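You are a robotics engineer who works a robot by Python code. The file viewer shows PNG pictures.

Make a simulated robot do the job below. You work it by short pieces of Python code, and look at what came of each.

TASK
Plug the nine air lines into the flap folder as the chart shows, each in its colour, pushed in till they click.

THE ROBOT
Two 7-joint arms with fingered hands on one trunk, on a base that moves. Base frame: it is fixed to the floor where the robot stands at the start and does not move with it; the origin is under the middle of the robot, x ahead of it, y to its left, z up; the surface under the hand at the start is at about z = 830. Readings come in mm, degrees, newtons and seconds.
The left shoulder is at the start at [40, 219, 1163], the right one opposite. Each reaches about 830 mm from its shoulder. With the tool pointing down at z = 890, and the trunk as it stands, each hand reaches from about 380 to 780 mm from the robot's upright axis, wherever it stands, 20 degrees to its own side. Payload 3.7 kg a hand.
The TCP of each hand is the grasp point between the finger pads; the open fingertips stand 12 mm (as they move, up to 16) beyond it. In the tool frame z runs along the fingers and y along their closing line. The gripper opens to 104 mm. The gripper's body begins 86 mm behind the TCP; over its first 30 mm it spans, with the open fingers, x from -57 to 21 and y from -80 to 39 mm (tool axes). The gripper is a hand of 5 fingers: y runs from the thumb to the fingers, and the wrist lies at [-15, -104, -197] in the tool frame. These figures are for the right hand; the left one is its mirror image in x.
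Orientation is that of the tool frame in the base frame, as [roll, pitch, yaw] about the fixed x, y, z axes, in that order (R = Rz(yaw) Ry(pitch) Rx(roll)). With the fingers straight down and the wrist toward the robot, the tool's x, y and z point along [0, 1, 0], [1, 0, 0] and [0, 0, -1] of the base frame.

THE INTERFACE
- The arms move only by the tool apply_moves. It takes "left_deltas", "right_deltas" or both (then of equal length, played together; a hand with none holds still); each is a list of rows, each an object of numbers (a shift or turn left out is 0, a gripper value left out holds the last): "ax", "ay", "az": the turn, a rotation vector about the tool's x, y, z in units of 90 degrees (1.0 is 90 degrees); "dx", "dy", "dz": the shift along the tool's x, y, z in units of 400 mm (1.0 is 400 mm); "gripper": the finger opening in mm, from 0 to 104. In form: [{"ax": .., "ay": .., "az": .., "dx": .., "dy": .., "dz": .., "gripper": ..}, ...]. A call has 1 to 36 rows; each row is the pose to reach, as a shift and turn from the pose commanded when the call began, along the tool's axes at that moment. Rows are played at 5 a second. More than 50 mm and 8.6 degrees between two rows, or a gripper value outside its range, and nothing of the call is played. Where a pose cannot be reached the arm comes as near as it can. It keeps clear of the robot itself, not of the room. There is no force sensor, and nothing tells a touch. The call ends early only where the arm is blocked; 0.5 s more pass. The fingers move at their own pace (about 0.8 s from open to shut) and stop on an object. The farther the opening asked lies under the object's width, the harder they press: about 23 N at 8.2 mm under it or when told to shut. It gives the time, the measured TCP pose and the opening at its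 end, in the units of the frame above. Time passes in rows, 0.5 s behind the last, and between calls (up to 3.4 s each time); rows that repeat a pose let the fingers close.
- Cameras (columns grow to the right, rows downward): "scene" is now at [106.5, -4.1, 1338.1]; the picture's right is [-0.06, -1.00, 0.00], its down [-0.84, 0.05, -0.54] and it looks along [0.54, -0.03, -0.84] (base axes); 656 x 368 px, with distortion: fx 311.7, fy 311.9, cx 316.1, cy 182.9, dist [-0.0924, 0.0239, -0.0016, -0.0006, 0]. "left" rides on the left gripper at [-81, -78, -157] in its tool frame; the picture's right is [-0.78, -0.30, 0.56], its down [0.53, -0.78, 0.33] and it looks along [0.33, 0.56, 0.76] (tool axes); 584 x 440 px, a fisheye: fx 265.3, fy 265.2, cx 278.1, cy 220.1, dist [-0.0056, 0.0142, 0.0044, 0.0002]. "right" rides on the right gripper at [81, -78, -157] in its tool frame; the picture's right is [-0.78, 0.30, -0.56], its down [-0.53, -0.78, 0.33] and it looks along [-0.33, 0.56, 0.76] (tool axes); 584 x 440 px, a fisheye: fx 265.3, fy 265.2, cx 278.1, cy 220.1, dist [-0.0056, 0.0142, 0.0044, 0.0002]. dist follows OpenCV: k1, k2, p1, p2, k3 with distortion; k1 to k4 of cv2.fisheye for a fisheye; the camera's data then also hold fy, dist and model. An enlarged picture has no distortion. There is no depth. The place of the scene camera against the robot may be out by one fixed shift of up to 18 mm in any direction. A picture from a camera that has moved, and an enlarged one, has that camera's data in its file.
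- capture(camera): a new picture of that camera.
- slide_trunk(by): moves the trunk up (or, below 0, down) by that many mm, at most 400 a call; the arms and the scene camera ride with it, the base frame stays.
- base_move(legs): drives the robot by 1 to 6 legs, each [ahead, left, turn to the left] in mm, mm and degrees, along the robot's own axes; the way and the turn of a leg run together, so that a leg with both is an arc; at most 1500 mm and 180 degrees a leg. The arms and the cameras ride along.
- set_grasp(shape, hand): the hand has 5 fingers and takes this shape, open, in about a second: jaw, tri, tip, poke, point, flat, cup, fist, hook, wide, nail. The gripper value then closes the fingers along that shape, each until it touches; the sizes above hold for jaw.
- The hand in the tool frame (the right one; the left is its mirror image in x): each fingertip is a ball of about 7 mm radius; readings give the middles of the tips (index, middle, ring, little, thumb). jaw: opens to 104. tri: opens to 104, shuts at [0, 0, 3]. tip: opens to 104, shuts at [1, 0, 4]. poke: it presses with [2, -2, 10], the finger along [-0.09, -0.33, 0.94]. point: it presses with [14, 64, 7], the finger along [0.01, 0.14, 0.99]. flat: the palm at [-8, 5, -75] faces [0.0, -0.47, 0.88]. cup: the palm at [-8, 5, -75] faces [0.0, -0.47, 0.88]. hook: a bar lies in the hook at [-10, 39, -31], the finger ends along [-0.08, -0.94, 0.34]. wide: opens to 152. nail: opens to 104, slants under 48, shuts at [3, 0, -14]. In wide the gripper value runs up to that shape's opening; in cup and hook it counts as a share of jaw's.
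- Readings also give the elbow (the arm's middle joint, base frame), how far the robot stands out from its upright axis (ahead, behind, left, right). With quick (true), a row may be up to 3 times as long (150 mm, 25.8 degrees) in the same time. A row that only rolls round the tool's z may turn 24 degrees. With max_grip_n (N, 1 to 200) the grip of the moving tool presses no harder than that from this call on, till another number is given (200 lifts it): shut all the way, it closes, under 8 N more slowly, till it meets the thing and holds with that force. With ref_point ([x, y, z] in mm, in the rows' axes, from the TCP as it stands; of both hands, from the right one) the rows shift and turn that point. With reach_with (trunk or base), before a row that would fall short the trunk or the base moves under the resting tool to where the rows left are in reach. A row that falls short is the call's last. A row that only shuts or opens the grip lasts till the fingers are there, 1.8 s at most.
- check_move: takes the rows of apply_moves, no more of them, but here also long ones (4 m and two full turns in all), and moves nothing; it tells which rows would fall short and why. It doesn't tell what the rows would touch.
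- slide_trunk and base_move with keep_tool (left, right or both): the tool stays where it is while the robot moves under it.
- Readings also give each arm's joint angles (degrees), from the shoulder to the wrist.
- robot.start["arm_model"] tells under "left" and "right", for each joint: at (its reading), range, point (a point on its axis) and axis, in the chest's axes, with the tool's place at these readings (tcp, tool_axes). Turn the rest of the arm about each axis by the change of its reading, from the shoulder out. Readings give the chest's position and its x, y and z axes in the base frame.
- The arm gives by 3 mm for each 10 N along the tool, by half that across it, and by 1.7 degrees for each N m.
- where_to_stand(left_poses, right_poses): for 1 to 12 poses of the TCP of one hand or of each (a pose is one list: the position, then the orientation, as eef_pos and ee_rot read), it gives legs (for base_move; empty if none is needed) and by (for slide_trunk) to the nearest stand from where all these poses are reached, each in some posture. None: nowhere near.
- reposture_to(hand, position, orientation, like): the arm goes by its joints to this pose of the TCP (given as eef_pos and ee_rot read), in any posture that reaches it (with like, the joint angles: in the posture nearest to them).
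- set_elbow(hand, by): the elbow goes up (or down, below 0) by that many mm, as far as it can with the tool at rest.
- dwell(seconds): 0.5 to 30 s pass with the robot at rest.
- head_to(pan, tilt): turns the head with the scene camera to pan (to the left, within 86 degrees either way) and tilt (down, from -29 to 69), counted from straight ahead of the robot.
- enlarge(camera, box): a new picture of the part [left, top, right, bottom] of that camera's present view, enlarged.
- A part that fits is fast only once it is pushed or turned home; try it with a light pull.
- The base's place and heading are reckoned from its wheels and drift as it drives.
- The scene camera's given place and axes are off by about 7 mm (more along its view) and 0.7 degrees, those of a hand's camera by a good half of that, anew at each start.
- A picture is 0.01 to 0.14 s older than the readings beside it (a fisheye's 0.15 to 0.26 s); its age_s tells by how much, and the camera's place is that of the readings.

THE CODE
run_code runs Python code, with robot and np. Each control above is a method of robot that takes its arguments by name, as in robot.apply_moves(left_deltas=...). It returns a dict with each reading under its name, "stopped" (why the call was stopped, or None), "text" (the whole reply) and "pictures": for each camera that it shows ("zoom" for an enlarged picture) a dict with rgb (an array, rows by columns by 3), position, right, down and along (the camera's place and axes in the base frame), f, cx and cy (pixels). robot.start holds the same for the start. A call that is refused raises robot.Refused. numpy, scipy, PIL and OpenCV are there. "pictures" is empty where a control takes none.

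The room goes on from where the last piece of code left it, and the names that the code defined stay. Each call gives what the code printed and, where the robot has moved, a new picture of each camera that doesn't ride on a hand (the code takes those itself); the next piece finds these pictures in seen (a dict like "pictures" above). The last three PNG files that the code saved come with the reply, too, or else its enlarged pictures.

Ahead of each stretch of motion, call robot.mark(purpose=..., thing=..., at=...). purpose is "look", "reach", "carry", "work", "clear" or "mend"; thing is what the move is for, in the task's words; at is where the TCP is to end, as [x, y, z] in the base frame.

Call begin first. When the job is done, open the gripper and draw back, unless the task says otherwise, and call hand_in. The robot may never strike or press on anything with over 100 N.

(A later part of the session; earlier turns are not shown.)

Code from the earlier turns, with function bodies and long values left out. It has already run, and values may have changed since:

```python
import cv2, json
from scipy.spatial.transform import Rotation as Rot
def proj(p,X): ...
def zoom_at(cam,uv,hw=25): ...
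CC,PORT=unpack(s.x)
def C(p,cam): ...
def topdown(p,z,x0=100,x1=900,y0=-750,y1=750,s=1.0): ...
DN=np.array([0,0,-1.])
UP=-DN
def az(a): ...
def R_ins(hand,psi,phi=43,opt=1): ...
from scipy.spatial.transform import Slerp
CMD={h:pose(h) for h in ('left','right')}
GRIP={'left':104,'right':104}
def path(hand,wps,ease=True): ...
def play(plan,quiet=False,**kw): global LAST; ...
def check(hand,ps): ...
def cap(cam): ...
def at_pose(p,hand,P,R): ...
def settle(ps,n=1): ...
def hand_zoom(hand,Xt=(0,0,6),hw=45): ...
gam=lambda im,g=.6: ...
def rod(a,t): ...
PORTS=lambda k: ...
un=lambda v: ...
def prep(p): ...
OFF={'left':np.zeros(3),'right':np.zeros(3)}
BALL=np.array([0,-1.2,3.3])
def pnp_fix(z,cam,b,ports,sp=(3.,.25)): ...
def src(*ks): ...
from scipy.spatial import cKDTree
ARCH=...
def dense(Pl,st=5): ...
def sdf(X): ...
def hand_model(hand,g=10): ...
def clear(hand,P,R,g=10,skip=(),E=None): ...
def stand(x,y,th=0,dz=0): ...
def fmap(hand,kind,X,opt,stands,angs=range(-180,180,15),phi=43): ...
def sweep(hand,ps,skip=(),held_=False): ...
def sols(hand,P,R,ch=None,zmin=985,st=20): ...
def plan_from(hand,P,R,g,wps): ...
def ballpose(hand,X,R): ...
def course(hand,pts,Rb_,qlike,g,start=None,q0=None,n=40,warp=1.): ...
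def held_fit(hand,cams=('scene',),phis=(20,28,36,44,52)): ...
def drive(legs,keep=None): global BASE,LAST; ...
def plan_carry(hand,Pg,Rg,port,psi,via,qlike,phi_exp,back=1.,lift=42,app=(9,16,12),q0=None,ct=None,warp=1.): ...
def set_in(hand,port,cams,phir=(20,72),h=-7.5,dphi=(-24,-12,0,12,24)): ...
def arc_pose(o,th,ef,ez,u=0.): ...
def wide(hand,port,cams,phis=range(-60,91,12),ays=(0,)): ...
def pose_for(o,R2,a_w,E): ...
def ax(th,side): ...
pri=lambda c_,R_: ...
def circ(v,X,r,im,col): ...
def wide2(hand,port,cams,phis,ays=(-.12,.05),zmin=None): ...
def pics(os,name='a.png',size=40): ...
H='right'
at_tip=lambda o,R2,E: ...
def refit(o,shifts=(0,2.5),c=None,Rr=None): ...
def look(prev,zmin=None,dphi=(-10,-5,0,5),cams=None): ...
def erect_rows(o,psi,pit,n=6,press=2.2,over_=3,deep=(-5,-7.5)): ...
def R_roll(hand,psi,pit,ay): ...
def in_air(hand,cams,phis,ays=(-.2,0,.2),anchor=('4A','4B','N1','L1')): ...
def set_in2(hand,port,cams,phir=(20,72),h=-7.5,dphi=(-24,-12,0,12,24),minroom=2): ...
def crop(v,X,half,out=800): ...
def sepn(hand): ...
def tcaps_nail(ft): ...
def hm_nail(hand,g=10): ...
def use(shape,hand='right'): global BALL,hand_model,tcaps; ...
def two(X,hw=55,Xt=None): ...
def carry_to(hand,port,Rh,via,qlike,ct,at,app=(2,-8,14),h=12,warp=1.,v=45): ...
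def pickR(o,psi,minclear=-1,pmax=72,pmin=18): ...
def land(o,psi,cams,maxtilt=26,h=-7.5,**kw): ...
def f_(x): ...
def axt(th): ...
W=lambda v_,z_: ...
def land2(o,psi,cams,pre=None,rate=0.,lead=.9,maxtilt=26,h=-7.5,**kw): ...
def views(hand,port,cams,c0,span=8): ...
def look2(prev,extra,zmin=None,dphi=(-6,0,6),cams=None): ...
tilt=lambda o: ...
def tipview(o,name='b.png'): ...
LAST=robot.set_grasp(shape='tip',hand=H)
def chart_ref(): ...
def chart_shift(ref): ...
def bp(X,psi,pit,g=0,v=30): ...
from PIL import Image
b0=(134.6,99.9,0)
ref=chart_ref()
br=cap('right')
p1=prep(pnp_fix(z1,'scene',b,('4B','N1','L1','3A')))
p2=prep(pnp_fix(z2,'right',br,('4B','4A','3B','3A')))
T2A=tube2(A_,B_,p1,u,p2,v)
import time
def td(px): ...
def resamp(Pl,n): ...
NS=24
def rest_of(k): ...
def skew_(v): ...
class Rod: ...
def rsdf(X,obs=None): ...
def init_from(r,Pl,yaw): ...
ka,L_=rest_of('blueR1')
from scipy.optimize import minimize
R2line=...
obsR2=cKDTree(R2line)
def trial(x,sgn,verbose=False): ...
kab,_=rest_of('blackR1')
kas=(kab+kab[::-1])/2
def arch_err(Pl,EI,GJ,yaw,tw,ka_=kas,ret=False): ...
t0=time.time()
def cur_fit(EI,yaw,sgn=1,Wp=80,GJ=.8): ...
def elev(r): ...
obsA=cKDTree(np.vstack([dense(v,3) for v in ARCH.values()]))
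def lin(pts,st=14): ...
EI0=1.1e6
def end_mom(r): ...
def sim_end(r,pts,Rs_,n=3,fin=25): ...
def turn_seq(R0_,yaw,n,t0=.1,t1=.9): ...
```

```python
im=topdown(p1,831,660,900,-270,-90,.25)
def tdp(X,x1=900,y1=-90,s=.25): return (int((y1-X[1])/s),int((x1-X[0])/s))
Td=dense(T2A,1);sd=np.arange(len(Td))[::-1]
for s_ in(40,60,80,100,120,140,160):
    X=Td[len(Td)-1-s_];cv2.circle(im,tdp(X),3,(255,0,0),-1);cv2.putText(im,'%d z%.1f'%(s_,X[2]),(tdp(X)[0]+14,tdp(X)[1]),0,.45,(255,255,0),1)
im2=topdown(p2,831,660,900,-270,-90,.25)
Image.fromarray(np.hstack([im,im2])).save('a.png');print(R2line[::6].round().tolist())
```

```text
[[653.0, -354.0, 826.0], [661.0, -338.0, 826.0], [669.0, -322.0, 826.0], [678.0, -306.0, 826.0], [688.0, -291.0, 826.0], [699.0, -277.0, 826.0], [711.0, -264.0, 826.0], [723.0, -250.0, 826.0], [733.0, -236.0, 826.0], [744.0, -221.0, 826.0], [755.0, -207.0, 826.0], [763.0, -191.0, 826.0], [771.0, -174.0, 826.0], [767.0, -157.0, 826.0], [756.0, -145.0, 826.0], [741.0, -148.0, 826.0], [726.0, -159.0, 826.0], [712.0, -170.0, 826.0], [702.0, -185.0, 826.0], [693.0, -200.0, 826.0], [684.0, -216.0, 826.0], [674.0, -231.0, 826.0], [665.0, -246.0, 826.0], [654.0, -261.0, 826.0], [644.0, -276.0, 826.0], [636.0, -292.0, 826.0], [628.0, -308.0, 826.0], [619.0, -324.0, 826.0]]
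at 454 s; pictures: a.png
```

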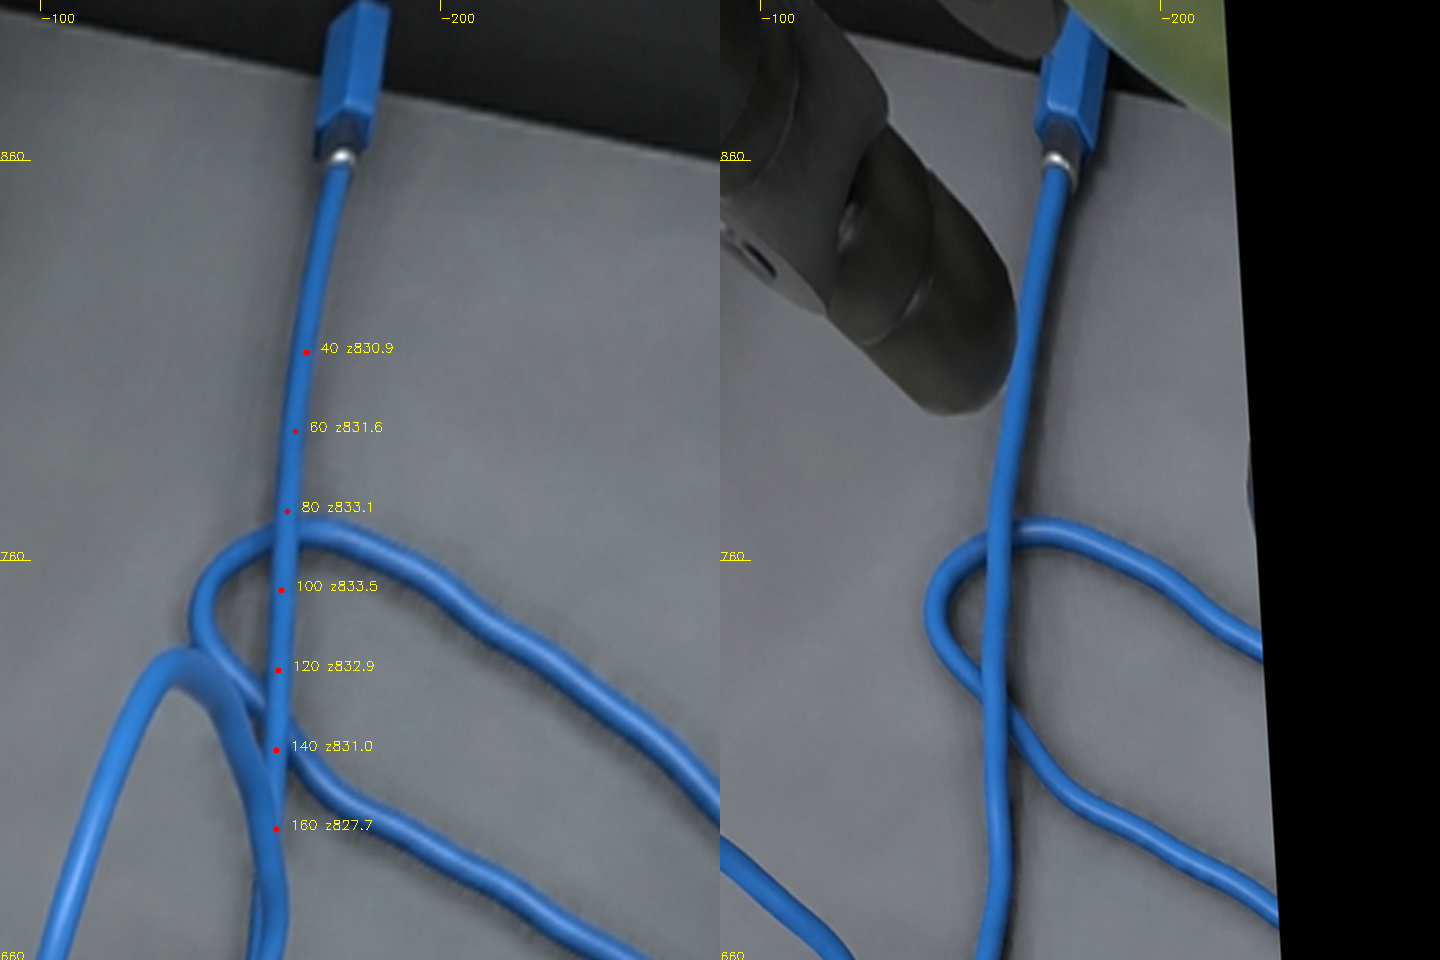

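```python
print(dense(ARCH['2B'],30).round().astype(int).tolist())
S_=[b0,(30,100,0),(-40,100,0),(0,220,0)]
fmap('right','ins',PORTS('K1')+[0,0,6],-1,S_,angs=range(-30,166,15),phi=48)
fmap('left','ins',PORTS('K1')+[0,0,6],1,S_,angs=range(-165,31,15),phi=35)
fmap('right','ins',PORTS('K1')+[0,0,100],-1,S_,angs=range(-30,166,15),phi=25)
fmap('right','ins',PORTS('K1')+[0,0,100],-1,S_,angs=range(-30,166,15),phi=45)
```

```text
[[503, -47, 918], [507, -26, 931], [501, 3, 938], [494, 32, 944], [485, 51, 962], [473, 61, 985], [480, 88, 994], [498, 113, 995], [515, 134, 985], [506, 151, 966], [478, 158, 959], [449, 164, 961], [420, 172, 968], [393, 183, 971], [365, 193, 970], [340, 203, 956], [331, 211, 929]]
right ins [434. 190. 891.] B
                  -30  -15    0   15   30   45   60   75   90  105  120  135  150  165
(134.6, 99.9, 0)    0    0    0    0    0    0    1    0    0    5    9   12   10    9
(30, 100, 0)        0    0    0    0    0    5    8    4    5   10   12   11   10   14
(-40, 100, 0)       0    0    0    0    4    8    8    5    9   12   17    9   14   24
(0, 220, 0)         0    2    2    6    7    6    4    5    9   11   13    8   11   17
hard               25   25   25   25   25   25   25   25   25   26   25   25   25   25
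plugs               3   10   20   32   36   42   51   62   72   66   53   35   21   20
arch               -8  -21  -11    0  -16   -5    6    4   -2  -10  -13  -31  -26  -17
arch len           90   85   65    0   40   30    0    0   15   45   99   99   99   99
left ins [434. 190. 891.] A
                 -165 -150 -135 -120 -105  -90  -75  -60  -45  -30  -15    0   15   30
(134.6, 99.9, 0)    2    4    6    6   10    9    9    9   12    0    0    0    0    0
(30, 100, 0)        0    0    0    2    5   11   12   10    9    9   10    0    0    0
(-40, 100, 0)       0    0    0    0    0    7   12   13   12   11    9    7    6    7
(0, 220, 0)         0    0    0    0    7   15   13   13   13   13    8    7    8   10
hard               -5   12   22   21   21   21   21   22   22   22   22   22   22   22
plugs              32   33   44   62   68   55   45   37   26   20   18   24   17   21
arch                2   19   31   38   30   21   10    0   -7   -9  -21  -15   -6   -7
arch len            0    0    0    0    0    0    0    0   25   80   95   85   55   55
right ins [434. 190. 985.] B
                  -30  -15    0   15   30   45   60   75   90  105  120  135  150  165
(134.6, 99.9, 0)    0    0    0    0    0    0    0    0    0    0   12   14    9   10
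(30, 100, 0)        0    0    0    0    0    4    6    4    5   13   15   11   10   13
(-40, 100, 0)       0    0    0    0    4    8    6    5    8   14   15   10   15    0
(0, 220, 0)         0    0    0    2    4    0    0    4   10   14   12    7   10   13
hard               86   90   98   99   94   89   88   92   99   99   98   93   90   92
plugs              49   55   62   71   85   93   99   95   93   86   76   63   58   60
arch                1    6   12   21   26   23   22   22    4  -11  -12   -3    2   17
arch len            0    0    0    0    0    0    0    0    0   90   99   65    0    0
right ins [434. 190. 985.] B
                  -30  -15    0   15   30   45   60   75   90  105  120  135  150  165
(134.6, 99.9, 0)    0    0    0    0    0    0    0    0    0    0   13   16   16   11
(30, 100, 0)        0    0    0    0    2    7   13   15   14   14   16   16   11   15
(-40, 100, 0)       0    0    0    0    3   11   14   16   16   19   18   15   15   23
(0, 220, 0)         0    0    4    8   11    7    0   12   13   14   14   11   11   15
hard               99   99   99   99   99   99   99   99   99   99   99   99   99   99
plugs              74   79   89   96   99   99   99   99   99   99   95   85   81   85
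arch               27   29   30   32   33   31   29   28   15    8    8   18   24   35
arch len            0    0    0    0    0    0    0    0    0    0    0    0    0    0
at 454 s; pictures: none, as the robot has not moved
```

```python
import inspect,re
def _step(s,P0=None,R0=None,hold=None,n=12,drag=.05,pin_=None,fric=True):
    Xp=s.fk().copy()
    if P0 is not None: s.P0,s.R0=np.array(P0,float),R0
    m=np.r_[0,np.full(NS-1,s.l),s.l/2,s.Wp,0];rad=np.r_[np.full(NS+1,3.),6.7,3.5];kj=np.tile([s.GJ,1,1],(NS+1,1))*s.EI/s.l;kj[[0,-1]]*=2
    mask=(np.arange(NS+3)[:,None]>np.arange(NS+1)[None])
    for it in range(n):
        X=s.fk();D=(X[:,None]-X[None,:NS+1])*mask[...,None];J=np.cross(np.transpose(s.Rs,(0,2,1))[None],D[:,:,None]);J=np.transpose(J,(0,3,1,2)).reshape(NS+3,3,-1)
        F=np.zeros_like(X);F[:,2]-=m;Kn=np.tile(np.eye(3)*drag*6,(NS+3,1,1))
        d=rsdf(X,s.obs)-rad;g=np.array([rsdf(X+e,s.obs)-rsdf(X-e,s.obs) for e in np.eye(3)*1.]).T;g/=np.linalg.norm(g,axis=1)[:,None]+1e-9;kc=40.;act=d<0;act[:2]=False
        Nn=np.where(act,-kc*d,0);F+=Nn[:,None]*g;near=(d<1.5);near[:2]=False;Kn+=(kc*near*np.where(act,1,.3))[:,None,None]*g[:,:,None]*g[:,None]
        s.Nn=.6*s.Nn+.4*np.minimum(Nn,150)
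        if fric:
            T=np.eye(3)-g[:,:,None]*g[:,None];dv=np.einsum('kij,kj->ki',T,X-Xp);cf=s.mu*s.Nn/np.maximum(np.linalg.norm(dv,axis=1),.5);F-=cf[:,None]*dv;Kn+=cf[:,None,None]*T
        if pin_ is not None:
            for k,Xk in pin_: F[k]+=200*(Xk-X[k]);Kn[k]+=200*np.eye(3)
        Hh=np.diag(kj.ravel())*1.15;b=-(kj*s.w).ravel()
        if hold is not None:
            Xh,Rh=hold[:2];k=hold[2] if len(hold)>2 else NS;f_=300*(Xh-X[k]);F[k]+=f_;Kn[k]+=300*np.eye(3);e=Rot.from_matrix(Rh@s.Rs[k].T).as_rotvec();Jr=np.transpose(s.Rs*(np.arange(NS+1)<=k)[:,None,None],(1,0,2)).reshape(3,-1);kr=s.EI*2;Hh=Hh+kr*Jr.T@Jr;b=b+kr*Jr.T@e;s.react=(-f_,-kr*e)
        Hh=Hh+np.einsum('kia,kij,kjb->ab',J,Kn,J,optimize=True);b=b+np.einsum('kia,ki->a',J,F);dw=np.linalg.solve(Hh,b);mv=np.abs(J@dw).max();dw*=min(1,10/max(mv,1e-9),.25/max(np.abs(dw).max(),1e-9))
        s.w=(Rot.from_rotvec(s.w)*Rot.from_rotvec(dw.reshape(-1,3))).as_rotvec()
    s.fk();s.kj=kj;return mv
Rod.step=_step
def rsdf(X,obs=None):
    d=np.minimum(sdf(X),X[:,2]-823.4)
    if obs is not None: d=np.minimum(d,obs.query(X)[0]-9)
    return d
# plan: pinch, lift, base back 110, carry
Xp_=Td[len(Td)-1-58];print(Xp_)
Rg=R_ins(H,-6,58);Pg=ballpose(H,[Xp_[0],Xp_[1],831.3],Rg)
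print('pick');sols(H,Pg,Rg)
ch2=stand(24.6,100,0,7)
for psi in(35,45,55):
    Rk=R_ins(H,psi,32,-1);Pk=ballpose(H,PORTS('K1')+[0,0,12+26+22+58],Rk);print('K1',psi,clear(H,Pk,Rk));sols(H,Pk,Rk,ch2,st=10)
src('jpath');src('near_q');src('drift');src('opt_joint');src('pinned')
```

```text
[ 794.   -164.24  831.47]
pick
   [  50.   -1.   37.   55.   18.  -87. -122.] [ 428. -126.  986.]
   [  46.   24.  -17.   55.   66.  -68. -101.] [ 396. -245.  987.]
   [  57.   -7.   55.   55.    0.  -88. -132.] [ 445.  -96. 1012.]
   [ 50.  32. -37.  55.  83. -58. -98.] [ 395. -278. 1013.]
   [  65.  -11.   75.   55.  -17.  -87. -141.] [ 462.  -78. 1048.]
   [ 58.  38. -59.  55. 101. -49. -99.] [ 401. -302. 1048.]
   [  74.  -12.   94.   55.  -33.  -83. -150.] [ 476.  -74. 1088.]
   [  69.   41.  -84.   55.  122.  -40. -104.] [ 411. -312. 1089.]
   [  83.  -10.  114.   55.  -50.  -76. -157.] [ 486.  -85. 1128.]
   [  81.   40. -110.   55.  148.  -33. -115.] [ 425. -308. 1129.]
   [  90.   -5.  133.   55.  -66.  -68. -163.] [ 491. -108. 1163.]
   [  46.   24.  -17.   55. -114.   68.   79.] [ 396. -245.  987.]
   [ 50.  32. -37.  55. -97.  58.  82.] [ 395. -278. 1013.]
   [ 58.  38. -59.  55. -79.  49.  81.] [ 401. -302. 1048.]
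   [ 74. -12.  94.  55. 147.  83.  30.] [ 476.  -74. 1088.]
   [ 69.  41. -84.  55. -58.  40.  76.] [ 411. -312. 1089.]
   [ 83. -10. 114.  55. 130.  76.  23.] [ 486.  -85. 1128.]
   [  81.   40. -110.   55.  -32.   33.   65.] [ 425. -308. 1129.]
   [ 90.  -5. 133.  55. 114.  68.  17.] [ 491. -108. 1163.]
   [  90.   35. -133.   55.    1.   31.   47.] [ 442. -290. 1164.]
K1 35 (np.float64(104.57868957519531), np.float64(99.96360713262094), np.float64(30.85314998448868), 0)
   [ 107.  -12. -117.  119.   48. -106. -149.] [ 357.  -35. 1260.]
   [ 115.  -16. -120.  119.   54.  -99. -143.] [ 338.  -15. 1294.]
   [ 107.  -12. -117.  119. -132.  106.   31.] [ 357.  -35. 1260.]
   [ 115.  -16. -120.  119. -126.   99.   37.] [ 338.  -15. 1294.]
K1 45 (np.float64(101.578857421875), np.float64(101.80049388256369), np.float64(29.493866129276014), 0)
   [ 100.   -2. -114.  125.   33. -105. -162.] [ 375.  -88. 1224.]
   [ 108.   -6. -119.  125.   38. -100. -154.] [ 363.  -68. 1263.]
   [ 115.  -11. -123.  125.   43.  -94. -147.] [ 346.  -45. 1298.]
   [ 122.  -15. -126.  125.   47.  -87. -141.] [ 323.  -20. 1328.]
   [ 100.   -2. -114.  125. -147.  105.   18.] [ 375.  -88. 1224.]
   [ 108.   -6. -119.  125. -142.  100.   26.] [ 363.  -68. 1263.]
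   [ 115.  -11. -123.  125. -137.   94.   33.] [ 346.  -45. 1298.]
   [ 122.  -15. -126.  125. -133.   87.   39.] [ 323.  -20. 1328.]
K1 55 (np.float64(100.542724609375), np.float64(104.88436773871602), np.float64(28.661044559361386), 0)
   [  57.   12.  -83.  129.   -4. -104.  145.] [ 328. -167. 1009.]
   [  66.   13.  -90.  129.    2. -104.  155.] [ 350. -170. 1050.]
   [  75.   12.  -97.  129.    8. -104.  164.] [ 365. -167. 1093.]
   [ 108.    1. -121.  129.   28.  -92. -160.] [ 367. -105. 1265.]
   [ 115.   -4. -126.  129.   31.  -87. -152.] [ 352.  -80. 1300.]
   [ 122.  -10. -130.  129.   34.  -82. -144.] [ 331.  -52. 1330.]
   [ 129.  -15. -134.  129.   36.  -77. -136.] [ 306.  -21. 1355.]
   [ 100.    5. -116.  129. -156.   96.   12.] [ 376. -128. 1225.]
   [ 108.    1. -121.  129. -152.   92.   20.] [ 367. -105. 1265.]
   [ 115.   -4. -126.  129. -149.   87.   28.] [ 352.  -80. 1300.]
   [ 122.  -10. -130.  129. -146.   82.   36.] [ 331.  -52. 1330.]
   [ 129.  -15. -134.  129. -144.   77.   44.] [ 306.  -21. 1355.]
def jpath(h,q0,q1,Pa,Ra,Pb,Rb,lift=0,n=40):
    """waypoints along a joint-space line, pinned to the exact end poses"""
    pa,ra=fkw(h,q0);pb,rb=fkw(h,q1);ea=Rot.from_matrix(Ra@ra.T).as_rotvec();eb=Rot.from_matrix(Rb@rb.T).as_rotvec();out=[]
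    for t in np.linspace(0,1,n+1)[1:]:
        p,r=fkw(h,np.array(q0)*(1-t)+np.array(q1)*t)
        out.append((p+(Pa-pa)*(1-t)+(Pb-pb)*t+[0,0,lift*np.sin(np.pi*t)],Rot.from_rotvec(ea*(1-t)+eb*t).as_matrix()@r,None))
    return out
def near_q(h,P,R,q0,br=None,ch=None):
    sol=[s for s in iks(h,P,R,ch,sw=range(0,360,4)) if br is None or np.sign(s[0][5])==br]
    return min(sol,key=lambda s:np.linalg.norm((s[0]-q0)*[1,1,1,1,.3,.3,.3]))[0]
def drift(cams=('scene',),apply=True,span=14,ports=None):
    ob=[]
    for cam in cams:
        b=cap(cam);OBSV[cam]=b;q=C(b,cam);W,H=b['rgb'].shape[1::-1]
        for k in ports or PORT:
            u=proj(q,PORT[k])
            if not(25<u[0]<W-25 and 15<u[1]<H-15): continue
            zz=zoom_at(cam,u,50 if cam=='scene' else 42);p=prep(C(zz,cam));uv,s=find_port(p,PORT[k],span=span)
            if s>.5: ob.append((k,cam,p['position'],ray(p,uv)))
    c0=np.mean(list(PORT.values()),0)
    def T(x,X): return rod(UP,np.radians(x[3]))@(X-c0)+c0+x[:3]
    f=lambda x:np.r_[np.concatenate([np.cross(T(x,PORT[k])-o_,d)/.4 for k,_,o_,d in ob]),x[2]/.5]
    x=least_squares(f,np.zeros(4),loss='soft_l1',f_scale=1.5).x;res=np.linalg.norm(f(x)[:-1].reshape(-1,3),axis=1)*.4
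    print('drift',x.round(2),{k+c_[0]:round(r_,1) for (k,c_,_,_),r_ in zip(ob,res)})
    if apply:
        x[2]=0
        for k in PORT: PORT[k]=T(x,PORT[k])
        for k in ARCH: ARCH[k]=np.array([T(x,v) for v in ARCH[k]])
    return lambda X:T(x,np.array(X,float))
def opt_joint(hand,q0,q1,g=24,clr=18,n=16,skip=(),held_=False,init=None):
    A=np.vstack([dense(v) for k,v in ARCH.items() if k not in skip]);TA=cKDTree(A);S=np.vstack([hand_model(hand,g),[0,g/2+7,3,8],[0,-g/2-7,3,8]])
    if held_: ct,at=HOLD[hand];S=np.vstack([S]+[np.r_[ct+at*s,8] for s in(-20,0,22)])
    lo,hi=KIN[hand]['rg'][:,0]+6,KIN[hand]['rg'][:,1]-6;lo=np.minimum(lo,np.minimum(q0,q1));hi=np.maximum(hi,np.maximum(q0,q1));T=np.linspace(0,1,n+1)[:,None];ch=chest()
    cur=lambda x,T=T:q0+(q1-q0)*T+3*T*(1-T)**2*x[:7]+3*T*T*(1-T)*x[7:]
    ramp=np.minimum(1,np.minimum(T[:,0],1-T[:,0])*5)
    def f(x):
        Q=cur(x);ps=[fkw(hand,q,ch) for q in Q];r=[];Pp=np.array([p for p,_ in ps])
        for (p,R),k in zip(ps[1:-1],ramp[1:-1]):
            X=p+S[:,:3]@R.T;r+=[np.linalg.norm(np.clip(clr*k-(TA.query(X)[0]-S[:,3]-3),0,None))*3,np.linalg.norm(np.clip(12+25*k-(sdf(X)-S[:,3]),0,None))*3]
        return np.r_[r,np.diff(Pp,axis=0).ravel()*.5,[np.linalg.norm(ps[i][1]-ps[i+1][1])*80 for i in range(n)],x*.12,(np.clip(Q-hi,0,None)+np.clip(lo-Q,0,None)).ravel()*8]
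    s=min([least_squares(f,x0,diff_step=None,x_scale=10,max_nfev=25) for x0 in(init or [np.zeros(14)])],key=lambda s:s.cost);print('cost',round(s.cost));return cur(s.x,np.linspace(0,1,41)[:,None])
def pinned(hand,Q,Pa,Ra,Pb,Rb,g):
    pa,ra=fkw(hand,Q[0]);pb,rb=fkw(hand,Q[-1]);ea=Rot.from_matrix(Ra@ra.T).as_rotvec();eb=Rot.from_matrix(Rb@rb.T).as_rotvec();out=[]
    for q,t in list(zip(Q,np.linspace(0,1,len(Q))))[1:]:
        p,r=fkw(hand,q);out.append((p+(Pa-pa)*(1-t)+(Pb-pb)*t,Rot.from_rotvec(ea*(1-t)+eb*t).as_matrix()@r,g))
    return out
at 454 s; pictures: none, as the robot has not moved
```

```python
def rsdf(X,obs=None):
    d=np.minimum(sdf(X),X[:,2]-823.4)
    if obs is None: return d
    if isinstance(obs,tuple):
        S=obs[1];d=np.minimum(d,(np.linalg.norm(X[:,None]-S[None,:,:3],axis=2)-S[None,:,3]).min(1));obs=obs[0]
    return np.minimum(d,obs.query(X)[0]-9)
def hand_S(hand,P,R,g=4):
    S=hand_model(hand,g);S=S[S[:,2]<-30];return np.c_[P+S[:,:3]@R.T,S[:,3]]
# rough course of the red loop
Pp,Pa_=PORTS('P'),PORTS('AIR');print(Pp,Pa_)
RED=np.array([Pp+[0,0,36],Pp+[10,8,110],(620,115,1060),(640,140,1110),(645,120,1135),(640,100,1110),(620,125,1060),Pa_+[10,-12,110],Pa_+[0,0,36]])
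b=cap('scene');im=b['rgb'].copy()
for u_ in proj(C(b,'scene'),dense(RED,8)): cv2.circle(im,tuple(np.round(u_).astype(int)),1,(255,255,0),-1)
im2=br['rgb'].copy()
for u_ in proj(C(br,'right'),dense(RED,8)): cv2.circle(im2,tuple(np.round(u_).astype(int)),1,(255,255,0),-1)
Image.fromarray(np.hstack([cv2.resize(im[:300,150:450],(900,900)),cv2.resize(im2[:300,120:420],(900,900))])).save('a.png')
Xp_=Td[len(Td)-1-42];print(Xp_)
Rg=R_ins(H,-6,55);Pg=ballpose(H,[Xp_[0],Xp_[1],830.5],Rg);print('pick',clear(H,Pg,Rg));sols(H,Pg,Rg,st=30)
XH=np.array([437,206,1004.])
for psi in(125,140):
    Rk=R_ins(H,psi,35,-1);Pk=ballpose(H,XH,Rk);print('K1',psi,clear(H,Pk,Rk));sols(H,Pk,Rk,st=15)
RL=R_ins('left',-115,45);print('left');sols('left',ballpose('left',XH-[0,0,64],RL),RL,st=20)
```

```text
[563.74  57.31 884.57] [563.17 172.73 884.57]
[ 809.85 -166.33  830.9 ]
pick (np.float64(13.062934875488281), np.float64(161.3546431191143), np.float64(200.4286662408557), 0)
   [  49.   27.  -27.   51.   76.  -60. -104.] [ 402. -257. 1002.]
   [  58.   -6.   56.   51.    2.  -84. -134.] [ 448. -104. 1016.]
   [  59.   36.  -60.   51.  103.  -47. -104.] [ 407. -293. 1048.]
   [  69.  -10.   85.   51.  -23.  -81. -147.] [ 470.  -84. 1067.]
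   [  74.   39.  -96.   51.  137.  -35. -114.] [ 423. -303. 1103.]
   [  82.   -8.  114.   51.  -48.  -74. -159.] [ 486.  -94. 1123.]
   [  49.   27.  -27.   51. -104.   60.   76.] [ 402. -257. 1002.]
   [ 59.  36. -60.  51. -77.  47.  76.] [ 407. -293. 1048.]
   [ 69. -10.  85.  51. 157.  81.  33.] [ 470.  -84. 1067.]
   [ 74.  39. -96.  51. -43.  35.  66.] [ 423. -303. 1103.]
   [ 82.  -8. 114.  51. 132.  74.  21.] [ 486.  -94. 1123.]
   [  88.   34. -132.   51.    4.   31.   43.] [ 445. -284. 1154.]
K1 125 (np.float64(113.7310562133789), np.float64(82.10454829385172), np.float64(10.663915357373213), 0)
   [ 56.  33. -69. 127.  64. -44.  71.] [ 407. -278. 1029.]
   [ 71.  36. -86. 127.  62. -32.  81.] [ 429. -290. 1093.]
   [  87.   35. -103.  127.   51.  -20.   99.] [ 444. -286. 1159.]
   [ 102.   30. -118.  127.   15.  -12.  142.] [ 452. -266. 1224.]
   [ 113.   23. -131.  127.  -39.  -15. -157.] [ 452. -231. 1283.]
   [  56.   33.  -69.  127. -116.   44. -109.] [ 407. -278. 1029.]
   [  71.   36.  -86.  127. -118.   32.  -99.] [ 429. -290. 1093.]
   [  87.   35. -103.  127. -129.   20.  -81.] [ 444. -286. 1159.]
   [ 113.   23. -131.  127.  141.   15.   23.] [ 452. -231. 1283.]
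K1 140 (np.float64(109.6222152709961), np.float64(75.68672938605047), np.float64(19.76150671773556), 0)
   [ 58.  29. -67. 115.  91. -48.  40.] [ 420. -259. 1030.]
   [ 71.  32. -83. 115. 100. -35.  38.] [ 438. -273. 1090.]
   [ 86.  32. -99. 115. 114. -22.  30.] [ 452. -272. 1153.]
   [  99.   29. -115.  115.  151.  -12.    0.] [ 459. -256. 1215.]
   [ 111.   22. -129.  115. -142.  -13.  -61.] [ 459. -225. 1271.]
   [ 120.   14. -140.  115. -111.  -24.  -86.] [ 451. -182. 1319.]
   [  58.   29.  -67.  115.  -89.   48. -140.] [ 420. -259. 1030.]
   [  71.   32.  -83.  115.  -80.   35. -142.] [ 438. -273. 1090.]
   [  86.   32.  -99.  115.  -66.   22. -150.] [ 452. -272. 1153.]
   [ 111.   22. -129.  115.   38.   13.  119.] [ 459. -225. 1271.]
   [ 120.   14. -140.  115.   69.   24.   94.] [ 451. -182. 1319.]
left
   [  70.   42.  -79.  100.  130. -102. -157.] [ 411.  515. 1095.]
   [ 70.  42. -79. 100. -50. 102.  23.] [ 411.  515. 1095.]
   [  90.   41. -105.  100.  -39.   91.   11.] [ 426.  513. 1170.]
   [ 106.   35. -129.  100.  -26.   83.   -2.] [ 439.  485. 1240.]
at 454 s; pictures: a.png
```

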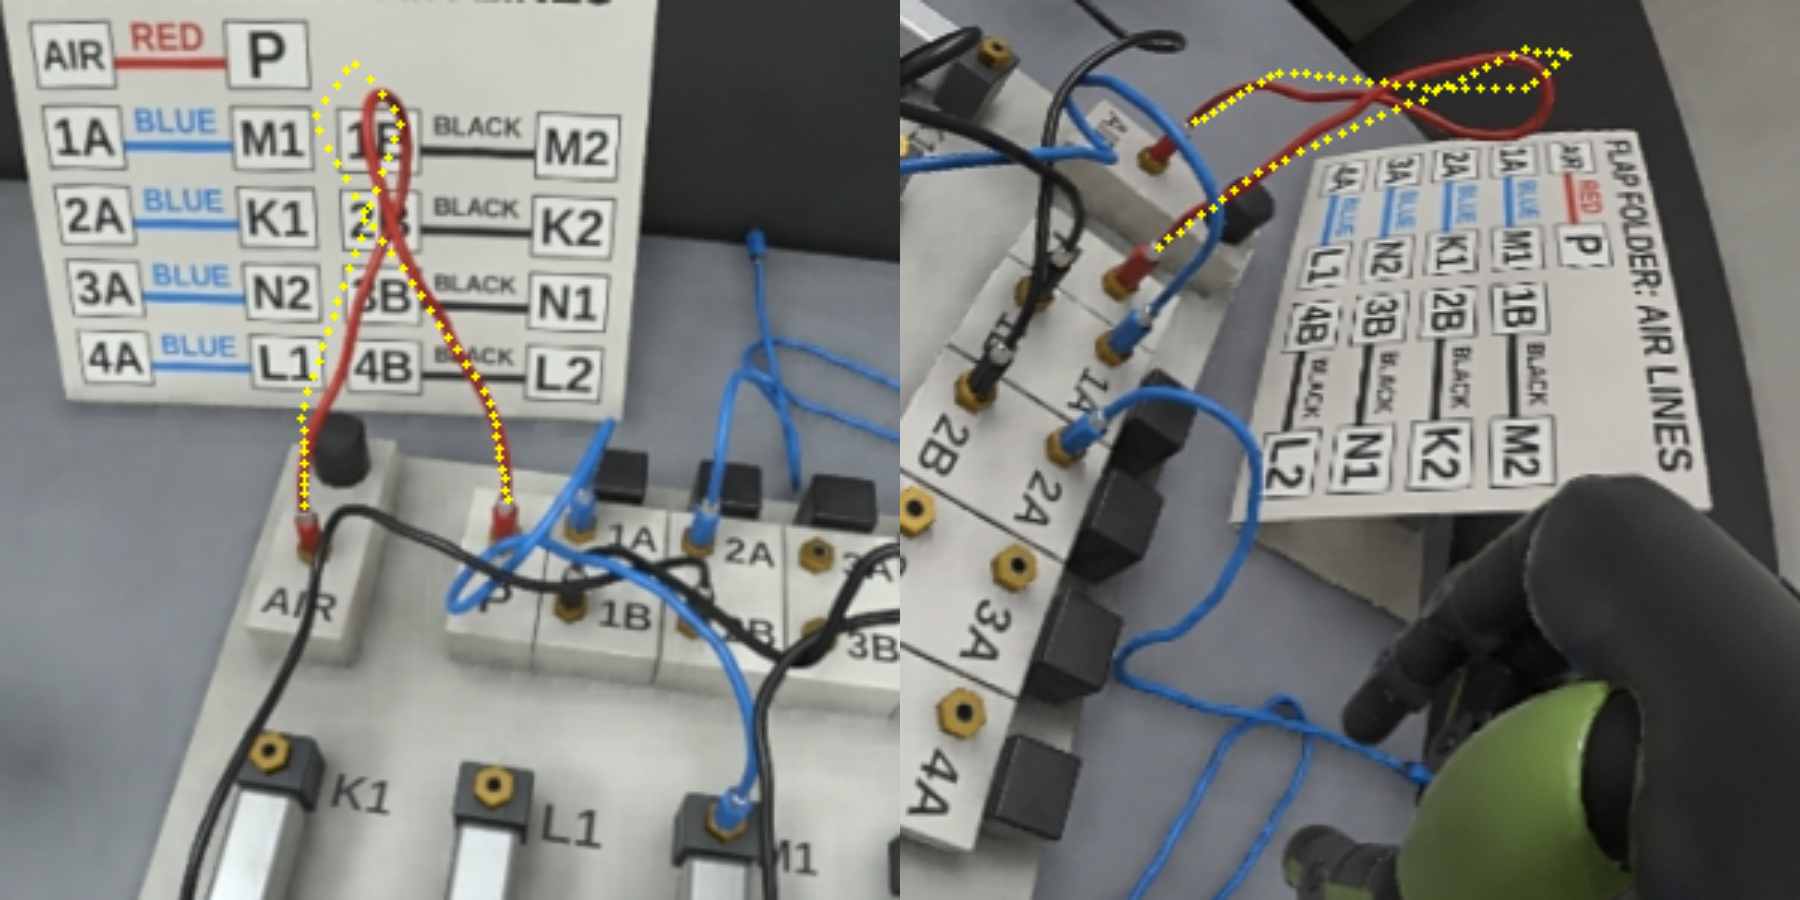

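```python
ARCH['P']=RED;obsA=cKDTree(np.vstack([dense(v,3) for v in ARCH.values()]))
qg=np.array([59,36,-60,51,103,-47,-104.]);qk=np.array([86,32,-99,115,112,-22,34.])
def carry_plan(Pg,Rg,psi=137,pit=35,via=((700,-200,1030),(560,-110,1150),(450,70,1135),(437,196,1050))):
    Rk=R_ins(H,psi,pit,-1);Pk=ballpose(H,XH,Rk);Pl=Pg+[-22,-4,55]
    wps=[(Pg+[-2,0,14],Rg,0,14),(Pl,Rg,0,35)]+course(H,list(via)+[Pk],Rk,qk,0,start=(Pl,Rg),q0=qg)
    return plan_from(H,Pg,Rg,0,wps)
def sim_pinch(r,ps,k,Rg_,verbose=True):
    Rrel=Rg_.T@r.Rs[k];out=[];Pprev,Rprev=None,Rg_
    for i,(P,R,g) in enumerate(ps):
        for t in(.34,.67,1):
            P_=P if Pprev is None else Pprev+(P-Pprev)*t;R_=Slerp([0,1],Rot.from_matrix([Rprev,R]))(t).as_matrix()
            r.obs=(obsA,hand_S(H,P_+OFF[H],R_));r.step(hold=(P_+OFF[H]+R_@BALL,R_@Rrel,k),n=3)
        Pprev,Rprev=P,R;out.append((r.X.copy(),R.T@r.react[1]))
    r.step(hold=(P_+OFF[H]+R_@BALL,R_@Rrel,k),n=25);out.append((r.X.copy(),R.T@r.react[1]));return out
def draw3(items,name='a.png',box=(250,950,-400,400,820,1250),s=1.):
    x0,x1,y0,y1,z0,z1=box;W=int((y1-y0)*s);top_=np.full((int((x1-x0)*s),W,3),255,np.uint8);fr=np.full((int((z1-z0)*s),W,3),255,np.uint8)
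    a_=lambda X:(int((y1-X[1])*s),int((x1-X[0])*s));b_=lambda X:(int((y1-X[1])*s),int((z1-X[2])*s))
    for k,X in PORT.items(): cv2.circle(top_,a_(X),5,(200,150,0),-1);cv2.putText(top_,k,(a_(X)[0]+6,a_(X)[1]+4),0,.4,(120,90,0),1);cv2.circle(fr,b_(PORTS(k)),4,(200,150,0),-1)
    for X,col,th in [(v,(150,150,150),2) for v in ARCH.values()]+items:
        X=np.array(X)
        for im_,f_ in((top_,a_),(fr,b_)):
            if X.shape[1]==4:
                for c_ in X: cv2.circle(im_,f_(c_),int(c_[3]*s),col,1)
            else: cv2.polylines(im_,[np.array([f_(x) for x in X],np.int32)],False,col,th,cv2.LINE_AA)
    im_=np.vstack([top_,fr])
    if name: Image.fromarray(im_).save(name)
    return im_
ps=carry_plan(Pg,Rg);print(len(ps));sweep(H,ps);ims=[]
for sg,y in((1,45),(-1,225)):
    r=cur_fit(EI0,y,sg)[1];out=sim_pinch(r,ps,22,Rg)
    print('hinge',[int(m[1]/1000) for _,m in out]);print('end',(out[-1][1]/1000).round())
    ims.append(draw3([(X,(120,190,255),1) for X,_ in out[::3]]+[(out[-1][0],(0,60,255),3),(hand_S(H,ps[-1][0],ps[-1][1]),(0,160,0),1)],None))
Image.fromarray(np.hstack(ims)).save('a.png')
```

```text
q [ 60.  44. -59.  66.  98. -49. -92.] -> [  87.   33. -101.  118.  106.  -19.   40.]
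21
hard  28 57 89 99 99 99 99 99 99 99 99 99 99 99 99 99 99 99 99 99 99
plugs 99 99 99 99 99 99 99 99 99 99 99 99 99 99 99 99 99 99 99 99 76
arch  99 99 99 99 99 99 99 99 99 99 99 99 99 99 99 99 99 99 90 60 21
tips  99 99 99 99 99 99 99 99 99 99 99 99 99 99 99 99 99 99 99 69 34
hinge [2, 0, -4, -9, -12, -15, -17, -17, -17, -17, -18, -20, -22, -24, -25, -21, -11, -3, -2, -36, 11, 14]
end [-14.  14. -16.]
hinge [3, 0, -4, -9, -13, -16, -17, -17, -17, -16, -17, -19, -21, -23, -23, -18, -12, 1, -8, -31, 16, 11]
end [-12.  12. -15.]
at 454 s; pictures: a.png
```

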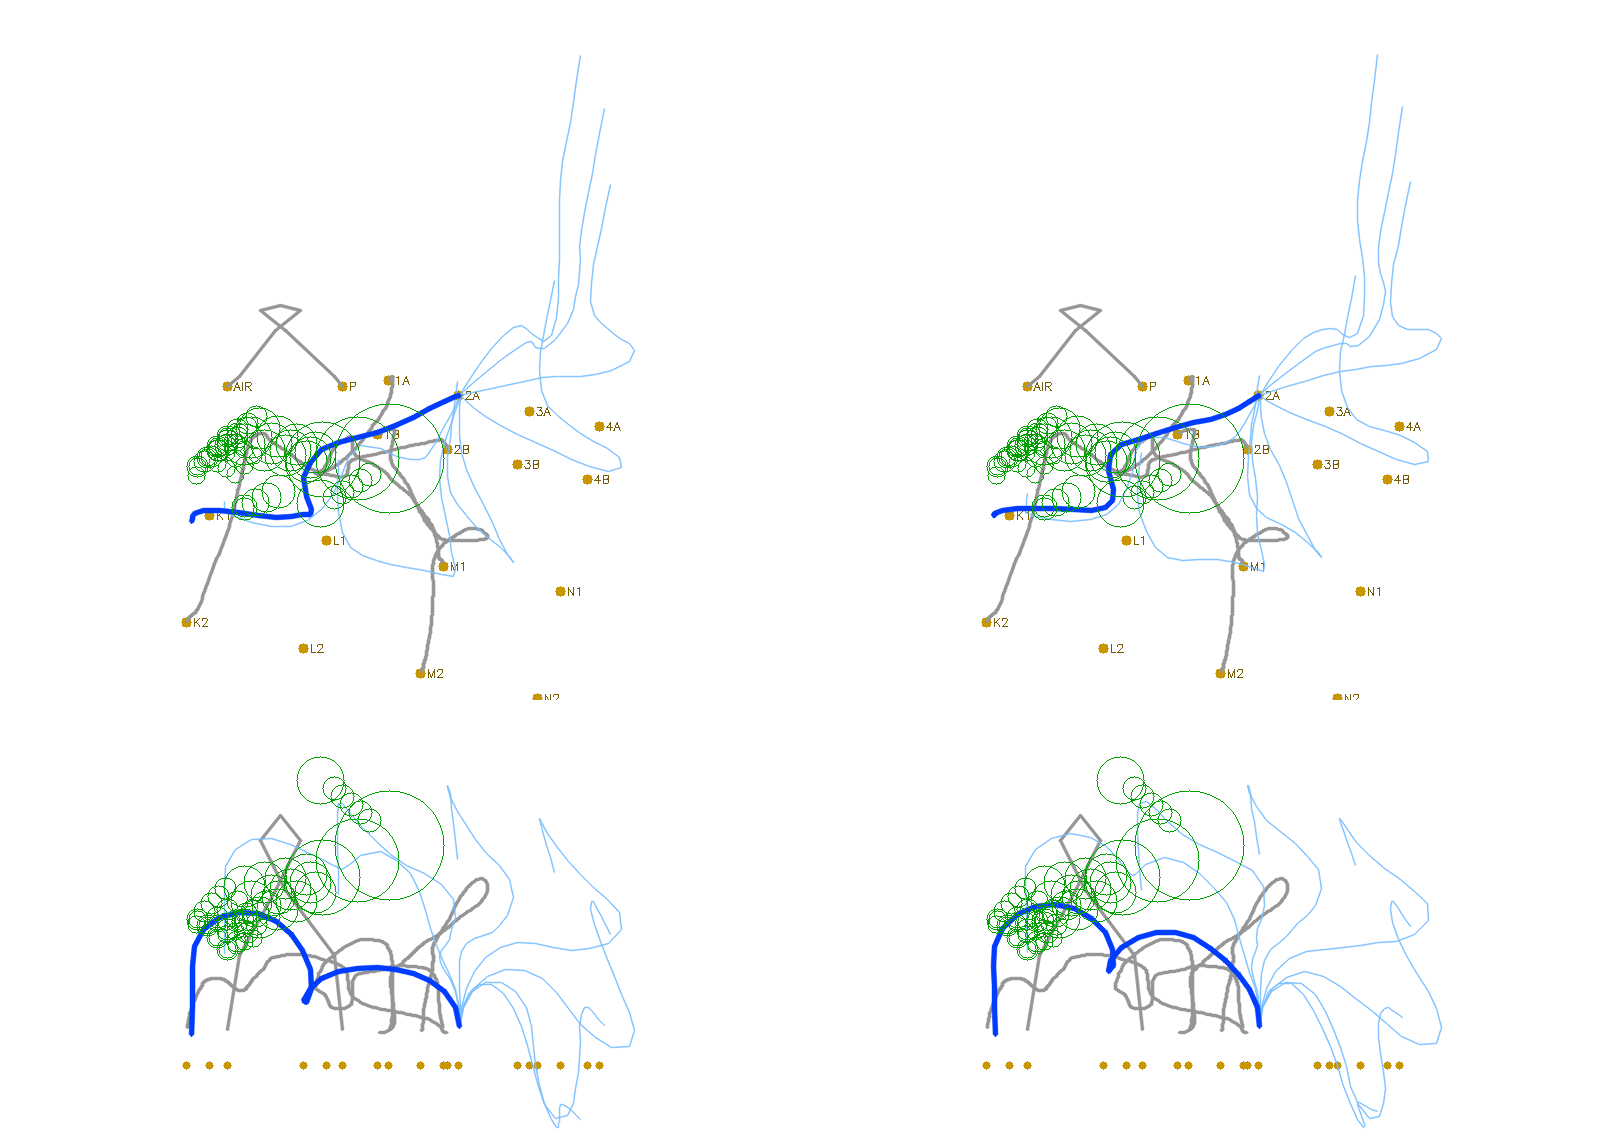

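```python
ARCH['2A']=T2A[:int(len(T2A)*.6)]
Ph=Pg-Rg[:,2]*10+[0,0,16]
ps=settle(path(H,[(ballpose(H,(690,-215,985),R_ins(H,-14,64)),R_ins(H,-14,64),22),(Ph-Rg[:,2]*20+[0,0,10],Rg,22),(Ph,Rg,22,18)]))
t=check(H,ps);print(len(ps),t);sweep(H,ps)
if 'every row' in t:
    robot.mark(purpose='reach',thing='blue air line 2A-K1, tube behind its free plug',at=list(Pg))
    play({H:ps});print(chart_shift(ref))
    P,R=CMD[H];zz=prep(C(at_pose(hand_zoom(H,R.T@(Xp_-P-OFF[H]),60),H,P+OFF[H],R),H));b=cap('scene');zs=prep(pnp_fix(zoom_at('scene',proj(C(b,'scene'),Xp_),50),'scene',b,('4B','N1','L1','3A')))
    ft=np.array(LAST['right_fingertips']);out=[]
    for v in(zz,zs):
        im=np.ascontiguousarray(gam(v['rgb'],.7));im=cv2.resize(im,None,fx=1.5,fy=1.5)
        for u_ in proj(v,Td[-110::6]): cv2.circle(im,tuple(np.round(u_*1.5).astype(int)),1,(255,255,0),-1)
        for i in(0,4): cv2.circle(im,tuple(np.round(proj(v,P+OFF[H]+R@ft[i])*1.5).astype(int)),3,(255,0,0),-1)
        out.append(im)
    Image.fromarray(out[0]).save('a.png');Image.fromarray(out[1]).save('b.png');print(ft[[0,4]])
```

```text
10 every row is in reach
right 
hard  99 99 99 99 99 87 68 54 38 38
plugs 99 99 99 99 99 99 99 99 99 99
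arch  99 99 99 99 93 91 88 89 88 88
tips  99 99 99 99 99 99 99 99 99 99
right t 456.6 pos [ 801.3 -168.   855.3] err [ 0.68 -0.72 -0.42] rot err 0.43 gap 22.9 q [ 54.  36. -45.  58.  89. -54. -98.] elbow [397.6, -295.8, 1031.0] chest z 1175.6
chart shift px [0.1 0.7 0.4 1. ]
0.9545599280974528
scene tied to ['4B', 'N1', 'L1', '3A'] [-0.21 -0.05 -0.39  0.   -0.03 -0.02]
[[  0.9  18.2   4.2]
 [  0.1 -18.9   2.7]]
at 457 s; pictures: scene, a.png, b.png
```

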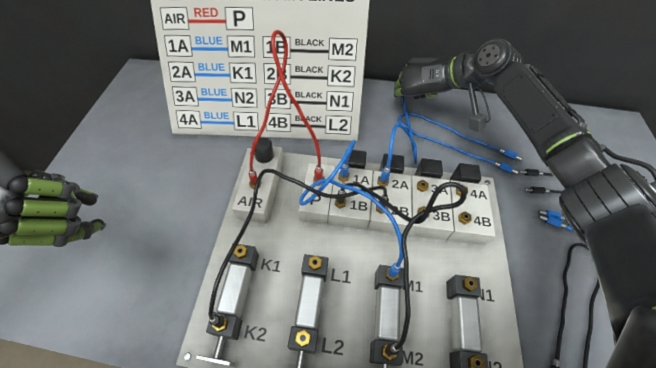

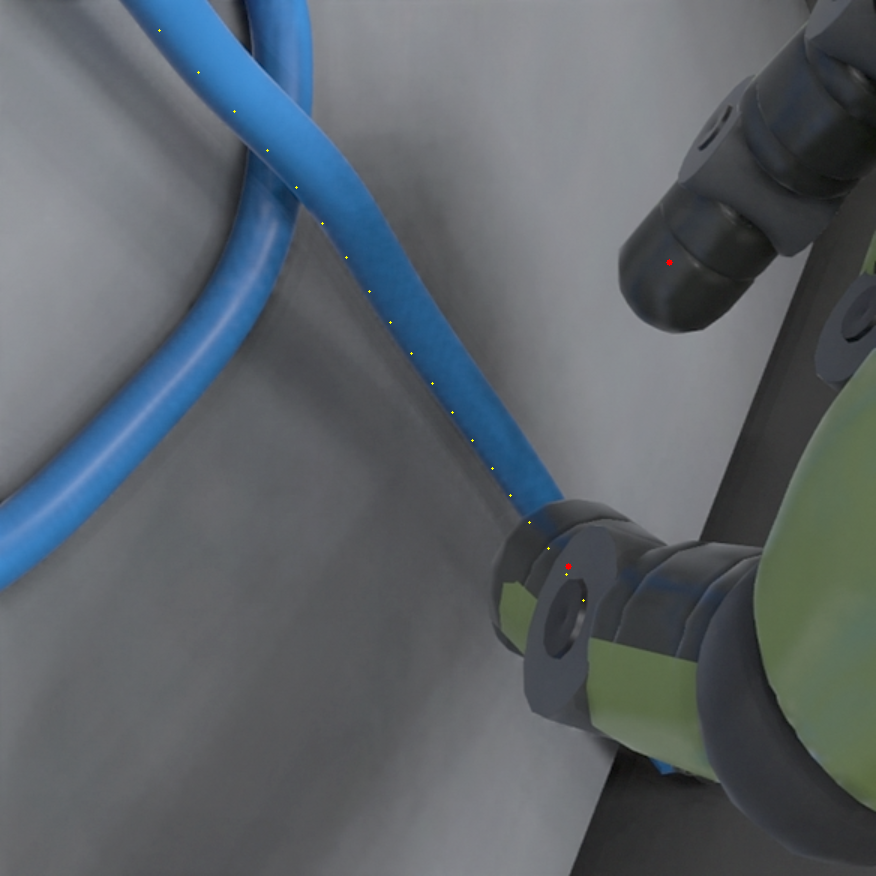

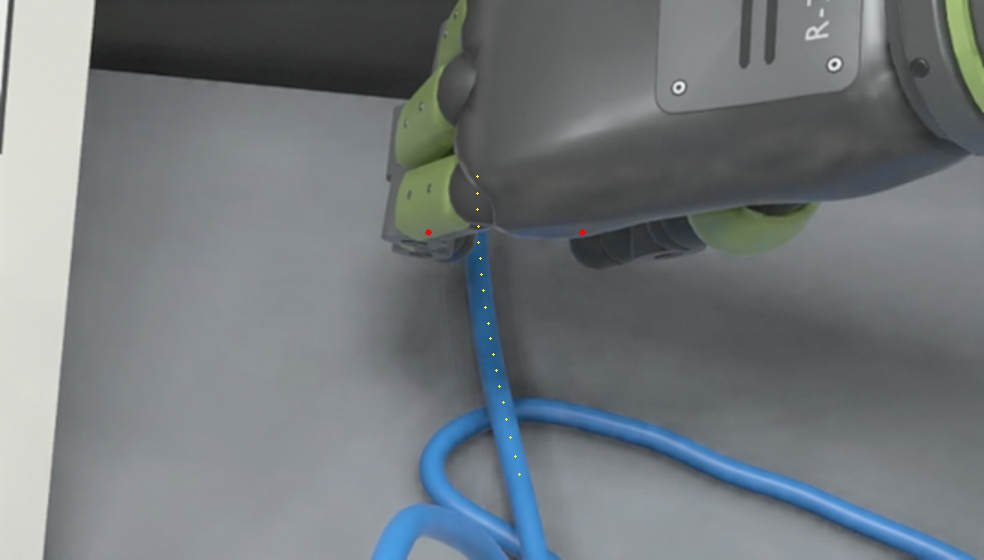

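```python
OFF0={h:v.copy() for h,v in OFF.items()}
Pg=np.array([Xp_[0],Xp_[1],830.4])-Rg@BALL-[.7,.3,-.4]
ps=path(H,[(Pg+[0,0,8],Rg,22,14),(Pg,Rg,22,4.5)]);ps+=[ps[-1],(Pg,Rg,0),(Pg,Rg,0)]
play({H:ps},max_grip_n=200);s1=sepn(H);print(s1,np.array(LAST['right_fingertips'])[[0,4]])
if s1>14.3:
    robot.mark(purpose='carry',thing='blue air line 2A-K1, free end to K1',at=list(Pk))
    Pl=Pg+[-22,-4,55];play({H:path(H,[(Pg+[-2,0,14],Rg,0,14),(Pl,Rg,0,35)])});print(sepn(H))
Image.fromarray(two(CMD[H][0],70)).save('a.png')
```

```text
right t 459.2 pos [ 808.6 -166.5  834. ] err [ 1.21 -1.26  0.5 ] rot err 0.41 gap 0.0 q [  54.   33.  -44.   52.   90.  -53. -102.] elbow [404.4, -279.0, 1027.2] chest z 1175.5
14.4 [[ 2.   4.6  3.4]
 [ 1.6 -9.8  3.8]]
right t 460.3 pos [ 786.6 -171.1  889.5] err [ 1.21 -1.86  1.  ] rot err 0.41 gap 0.0 q [ 54.  40. -44.  66.  87. -56. -91.] elbow [386.1, -314.3, 1039.1] chest z 1175.5
14.9
at 460 s; pictures: scene, a.png
```

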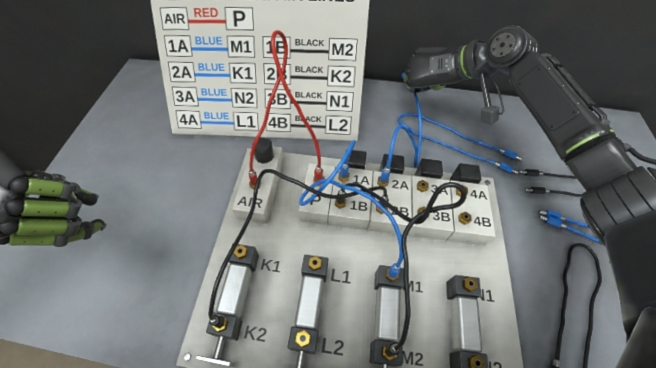

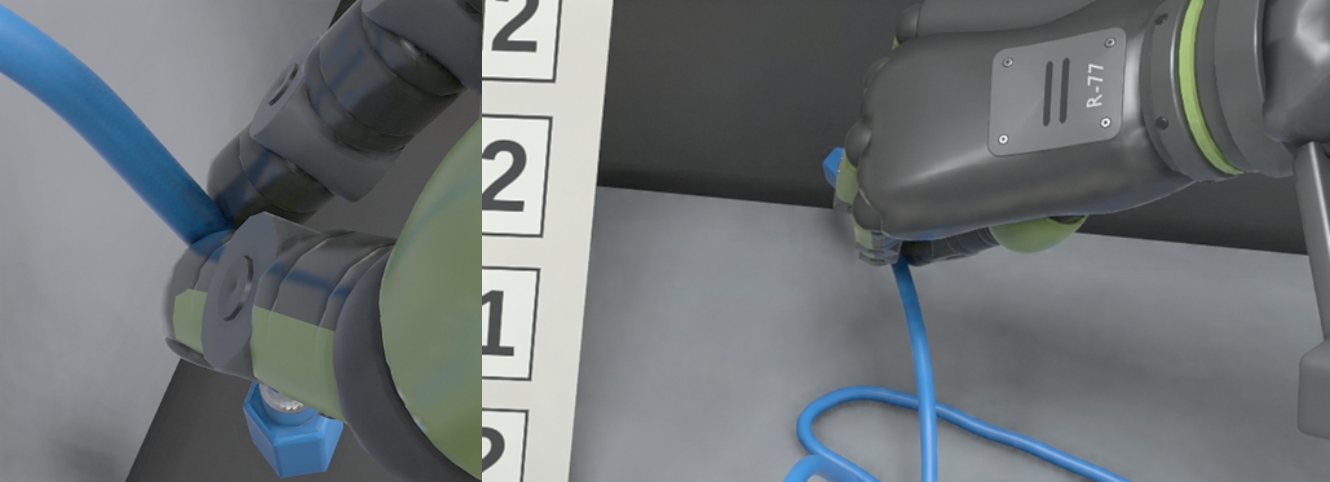

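```python
def hh(PR,RR,PL,RL_,gL,gR=4):
    A=np.vstack([hand_model('right',gR),[0,gR/2+7,3,7],[0,-gR/2-7,3,7]]);B=np.vstack([hand_model('left',gL),[0,gL/2+7,3,7],[0,-gL/2-7,3,7]]);a=PR+A[:,:3]@RR.T;b_=PL+B[:,:3]@RL_.T
    return (np.linalg.norm(a[:,None]-b_[None],axis=2)-A[:,3][:,None]-B[:,3][None]).min()
ARCH.pop('2A',None)
Rk=R_ins(H,137,35,-1);Pk=ballpose(H,XH,Rk)
wps=course(H,[(700,-200,1030),(560,-110,1150),(450,70,1135),(437,196,1050),Pk],Rk,qk,0)
cps=path(H,wps);cps=cps[:-1]+plan_from(H,*cps[-2],[(Pk,Rk,0,16)]);print(len(cps),check(H,cps));sweep(H,cps)
RL=R_ins('left',-115,45);PLg=ballpose('left',XH-[0,0,64],RL);PLp=PLg-RL[:,2]*52
lps=path('left',[(PLp-RL[:,2]*20+[0,10,0],RL,44,25),(PLp,RL,44,12)]);lps=[(CMD['left'][0],CMD['left'][1],GRIP['left'])]*(len(cps)-len(lps)-1)+lps;print(len(lps),check('left',lps));sweep('left',lps[-12:])
print('hands',[int(hh(a[0],a[1],b_[0],b_[1],b_[2])) for a,b_ in zip(cps,lps+lps[-1:])][-8:],'grasp',hh(Pk,Rk,PLg,RL,44),clear('left',PLg,RL,44))
print('tip',[ (P+R@(BALL+un(Rg.T@az(-6))*90)).round().astype(int).tolist() for P,R,g in cps[::2]])
```

```text
q [ 54.  40. -45.  66.  88. -56. -91.] -> [  87.   33. -101.  118.  106.  -19.   40.]
20 every row is in reach
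right 
hard  95 99 99 99 99 99 99 99 99 99 99 99 99 99 99 99 99 99 99 99
plugs 99 99 99 99 99 99 99 99 99 99 99 99 99 99 99 99 99 99 92 76
arch  99 99 99 99 99 99 99 99 99 99 99 99 99 99 99 89 62 47 33 21
tips  99 99 99 99 99 99 99 99 99 99 99 99 99 99 99 99 70 57 45 34
19 every row is in reach
left 
hard  99 99 99 99 99 99 99 99 99 99 99 99
plugs 99 99 99 99 99 99 99 99 99 99 99 99
arch  99 99 99 99 99 99 99 99 99 96 85 74
tips  99 99 99 99 99 99 99 99 93 81 70 59
hands [230, 182, 135, 90, 61, 50, 41, 31] grasp 4.974730853864781 (np.float64(66.81578063964844), np.float64(72.7152611598835), np.float64(31.61418847831984), 0)
tip [[856, -195, 920], [810, -215, 987], [753, -205, 1045], [689, -164, 1086], [622, -103, 1104], [556, -29, 1093], [504, 54, 1063], [471, 138, 1023], [446, 198, 957], [439, 201, 927]]
at 460 s; pictures: scene
```

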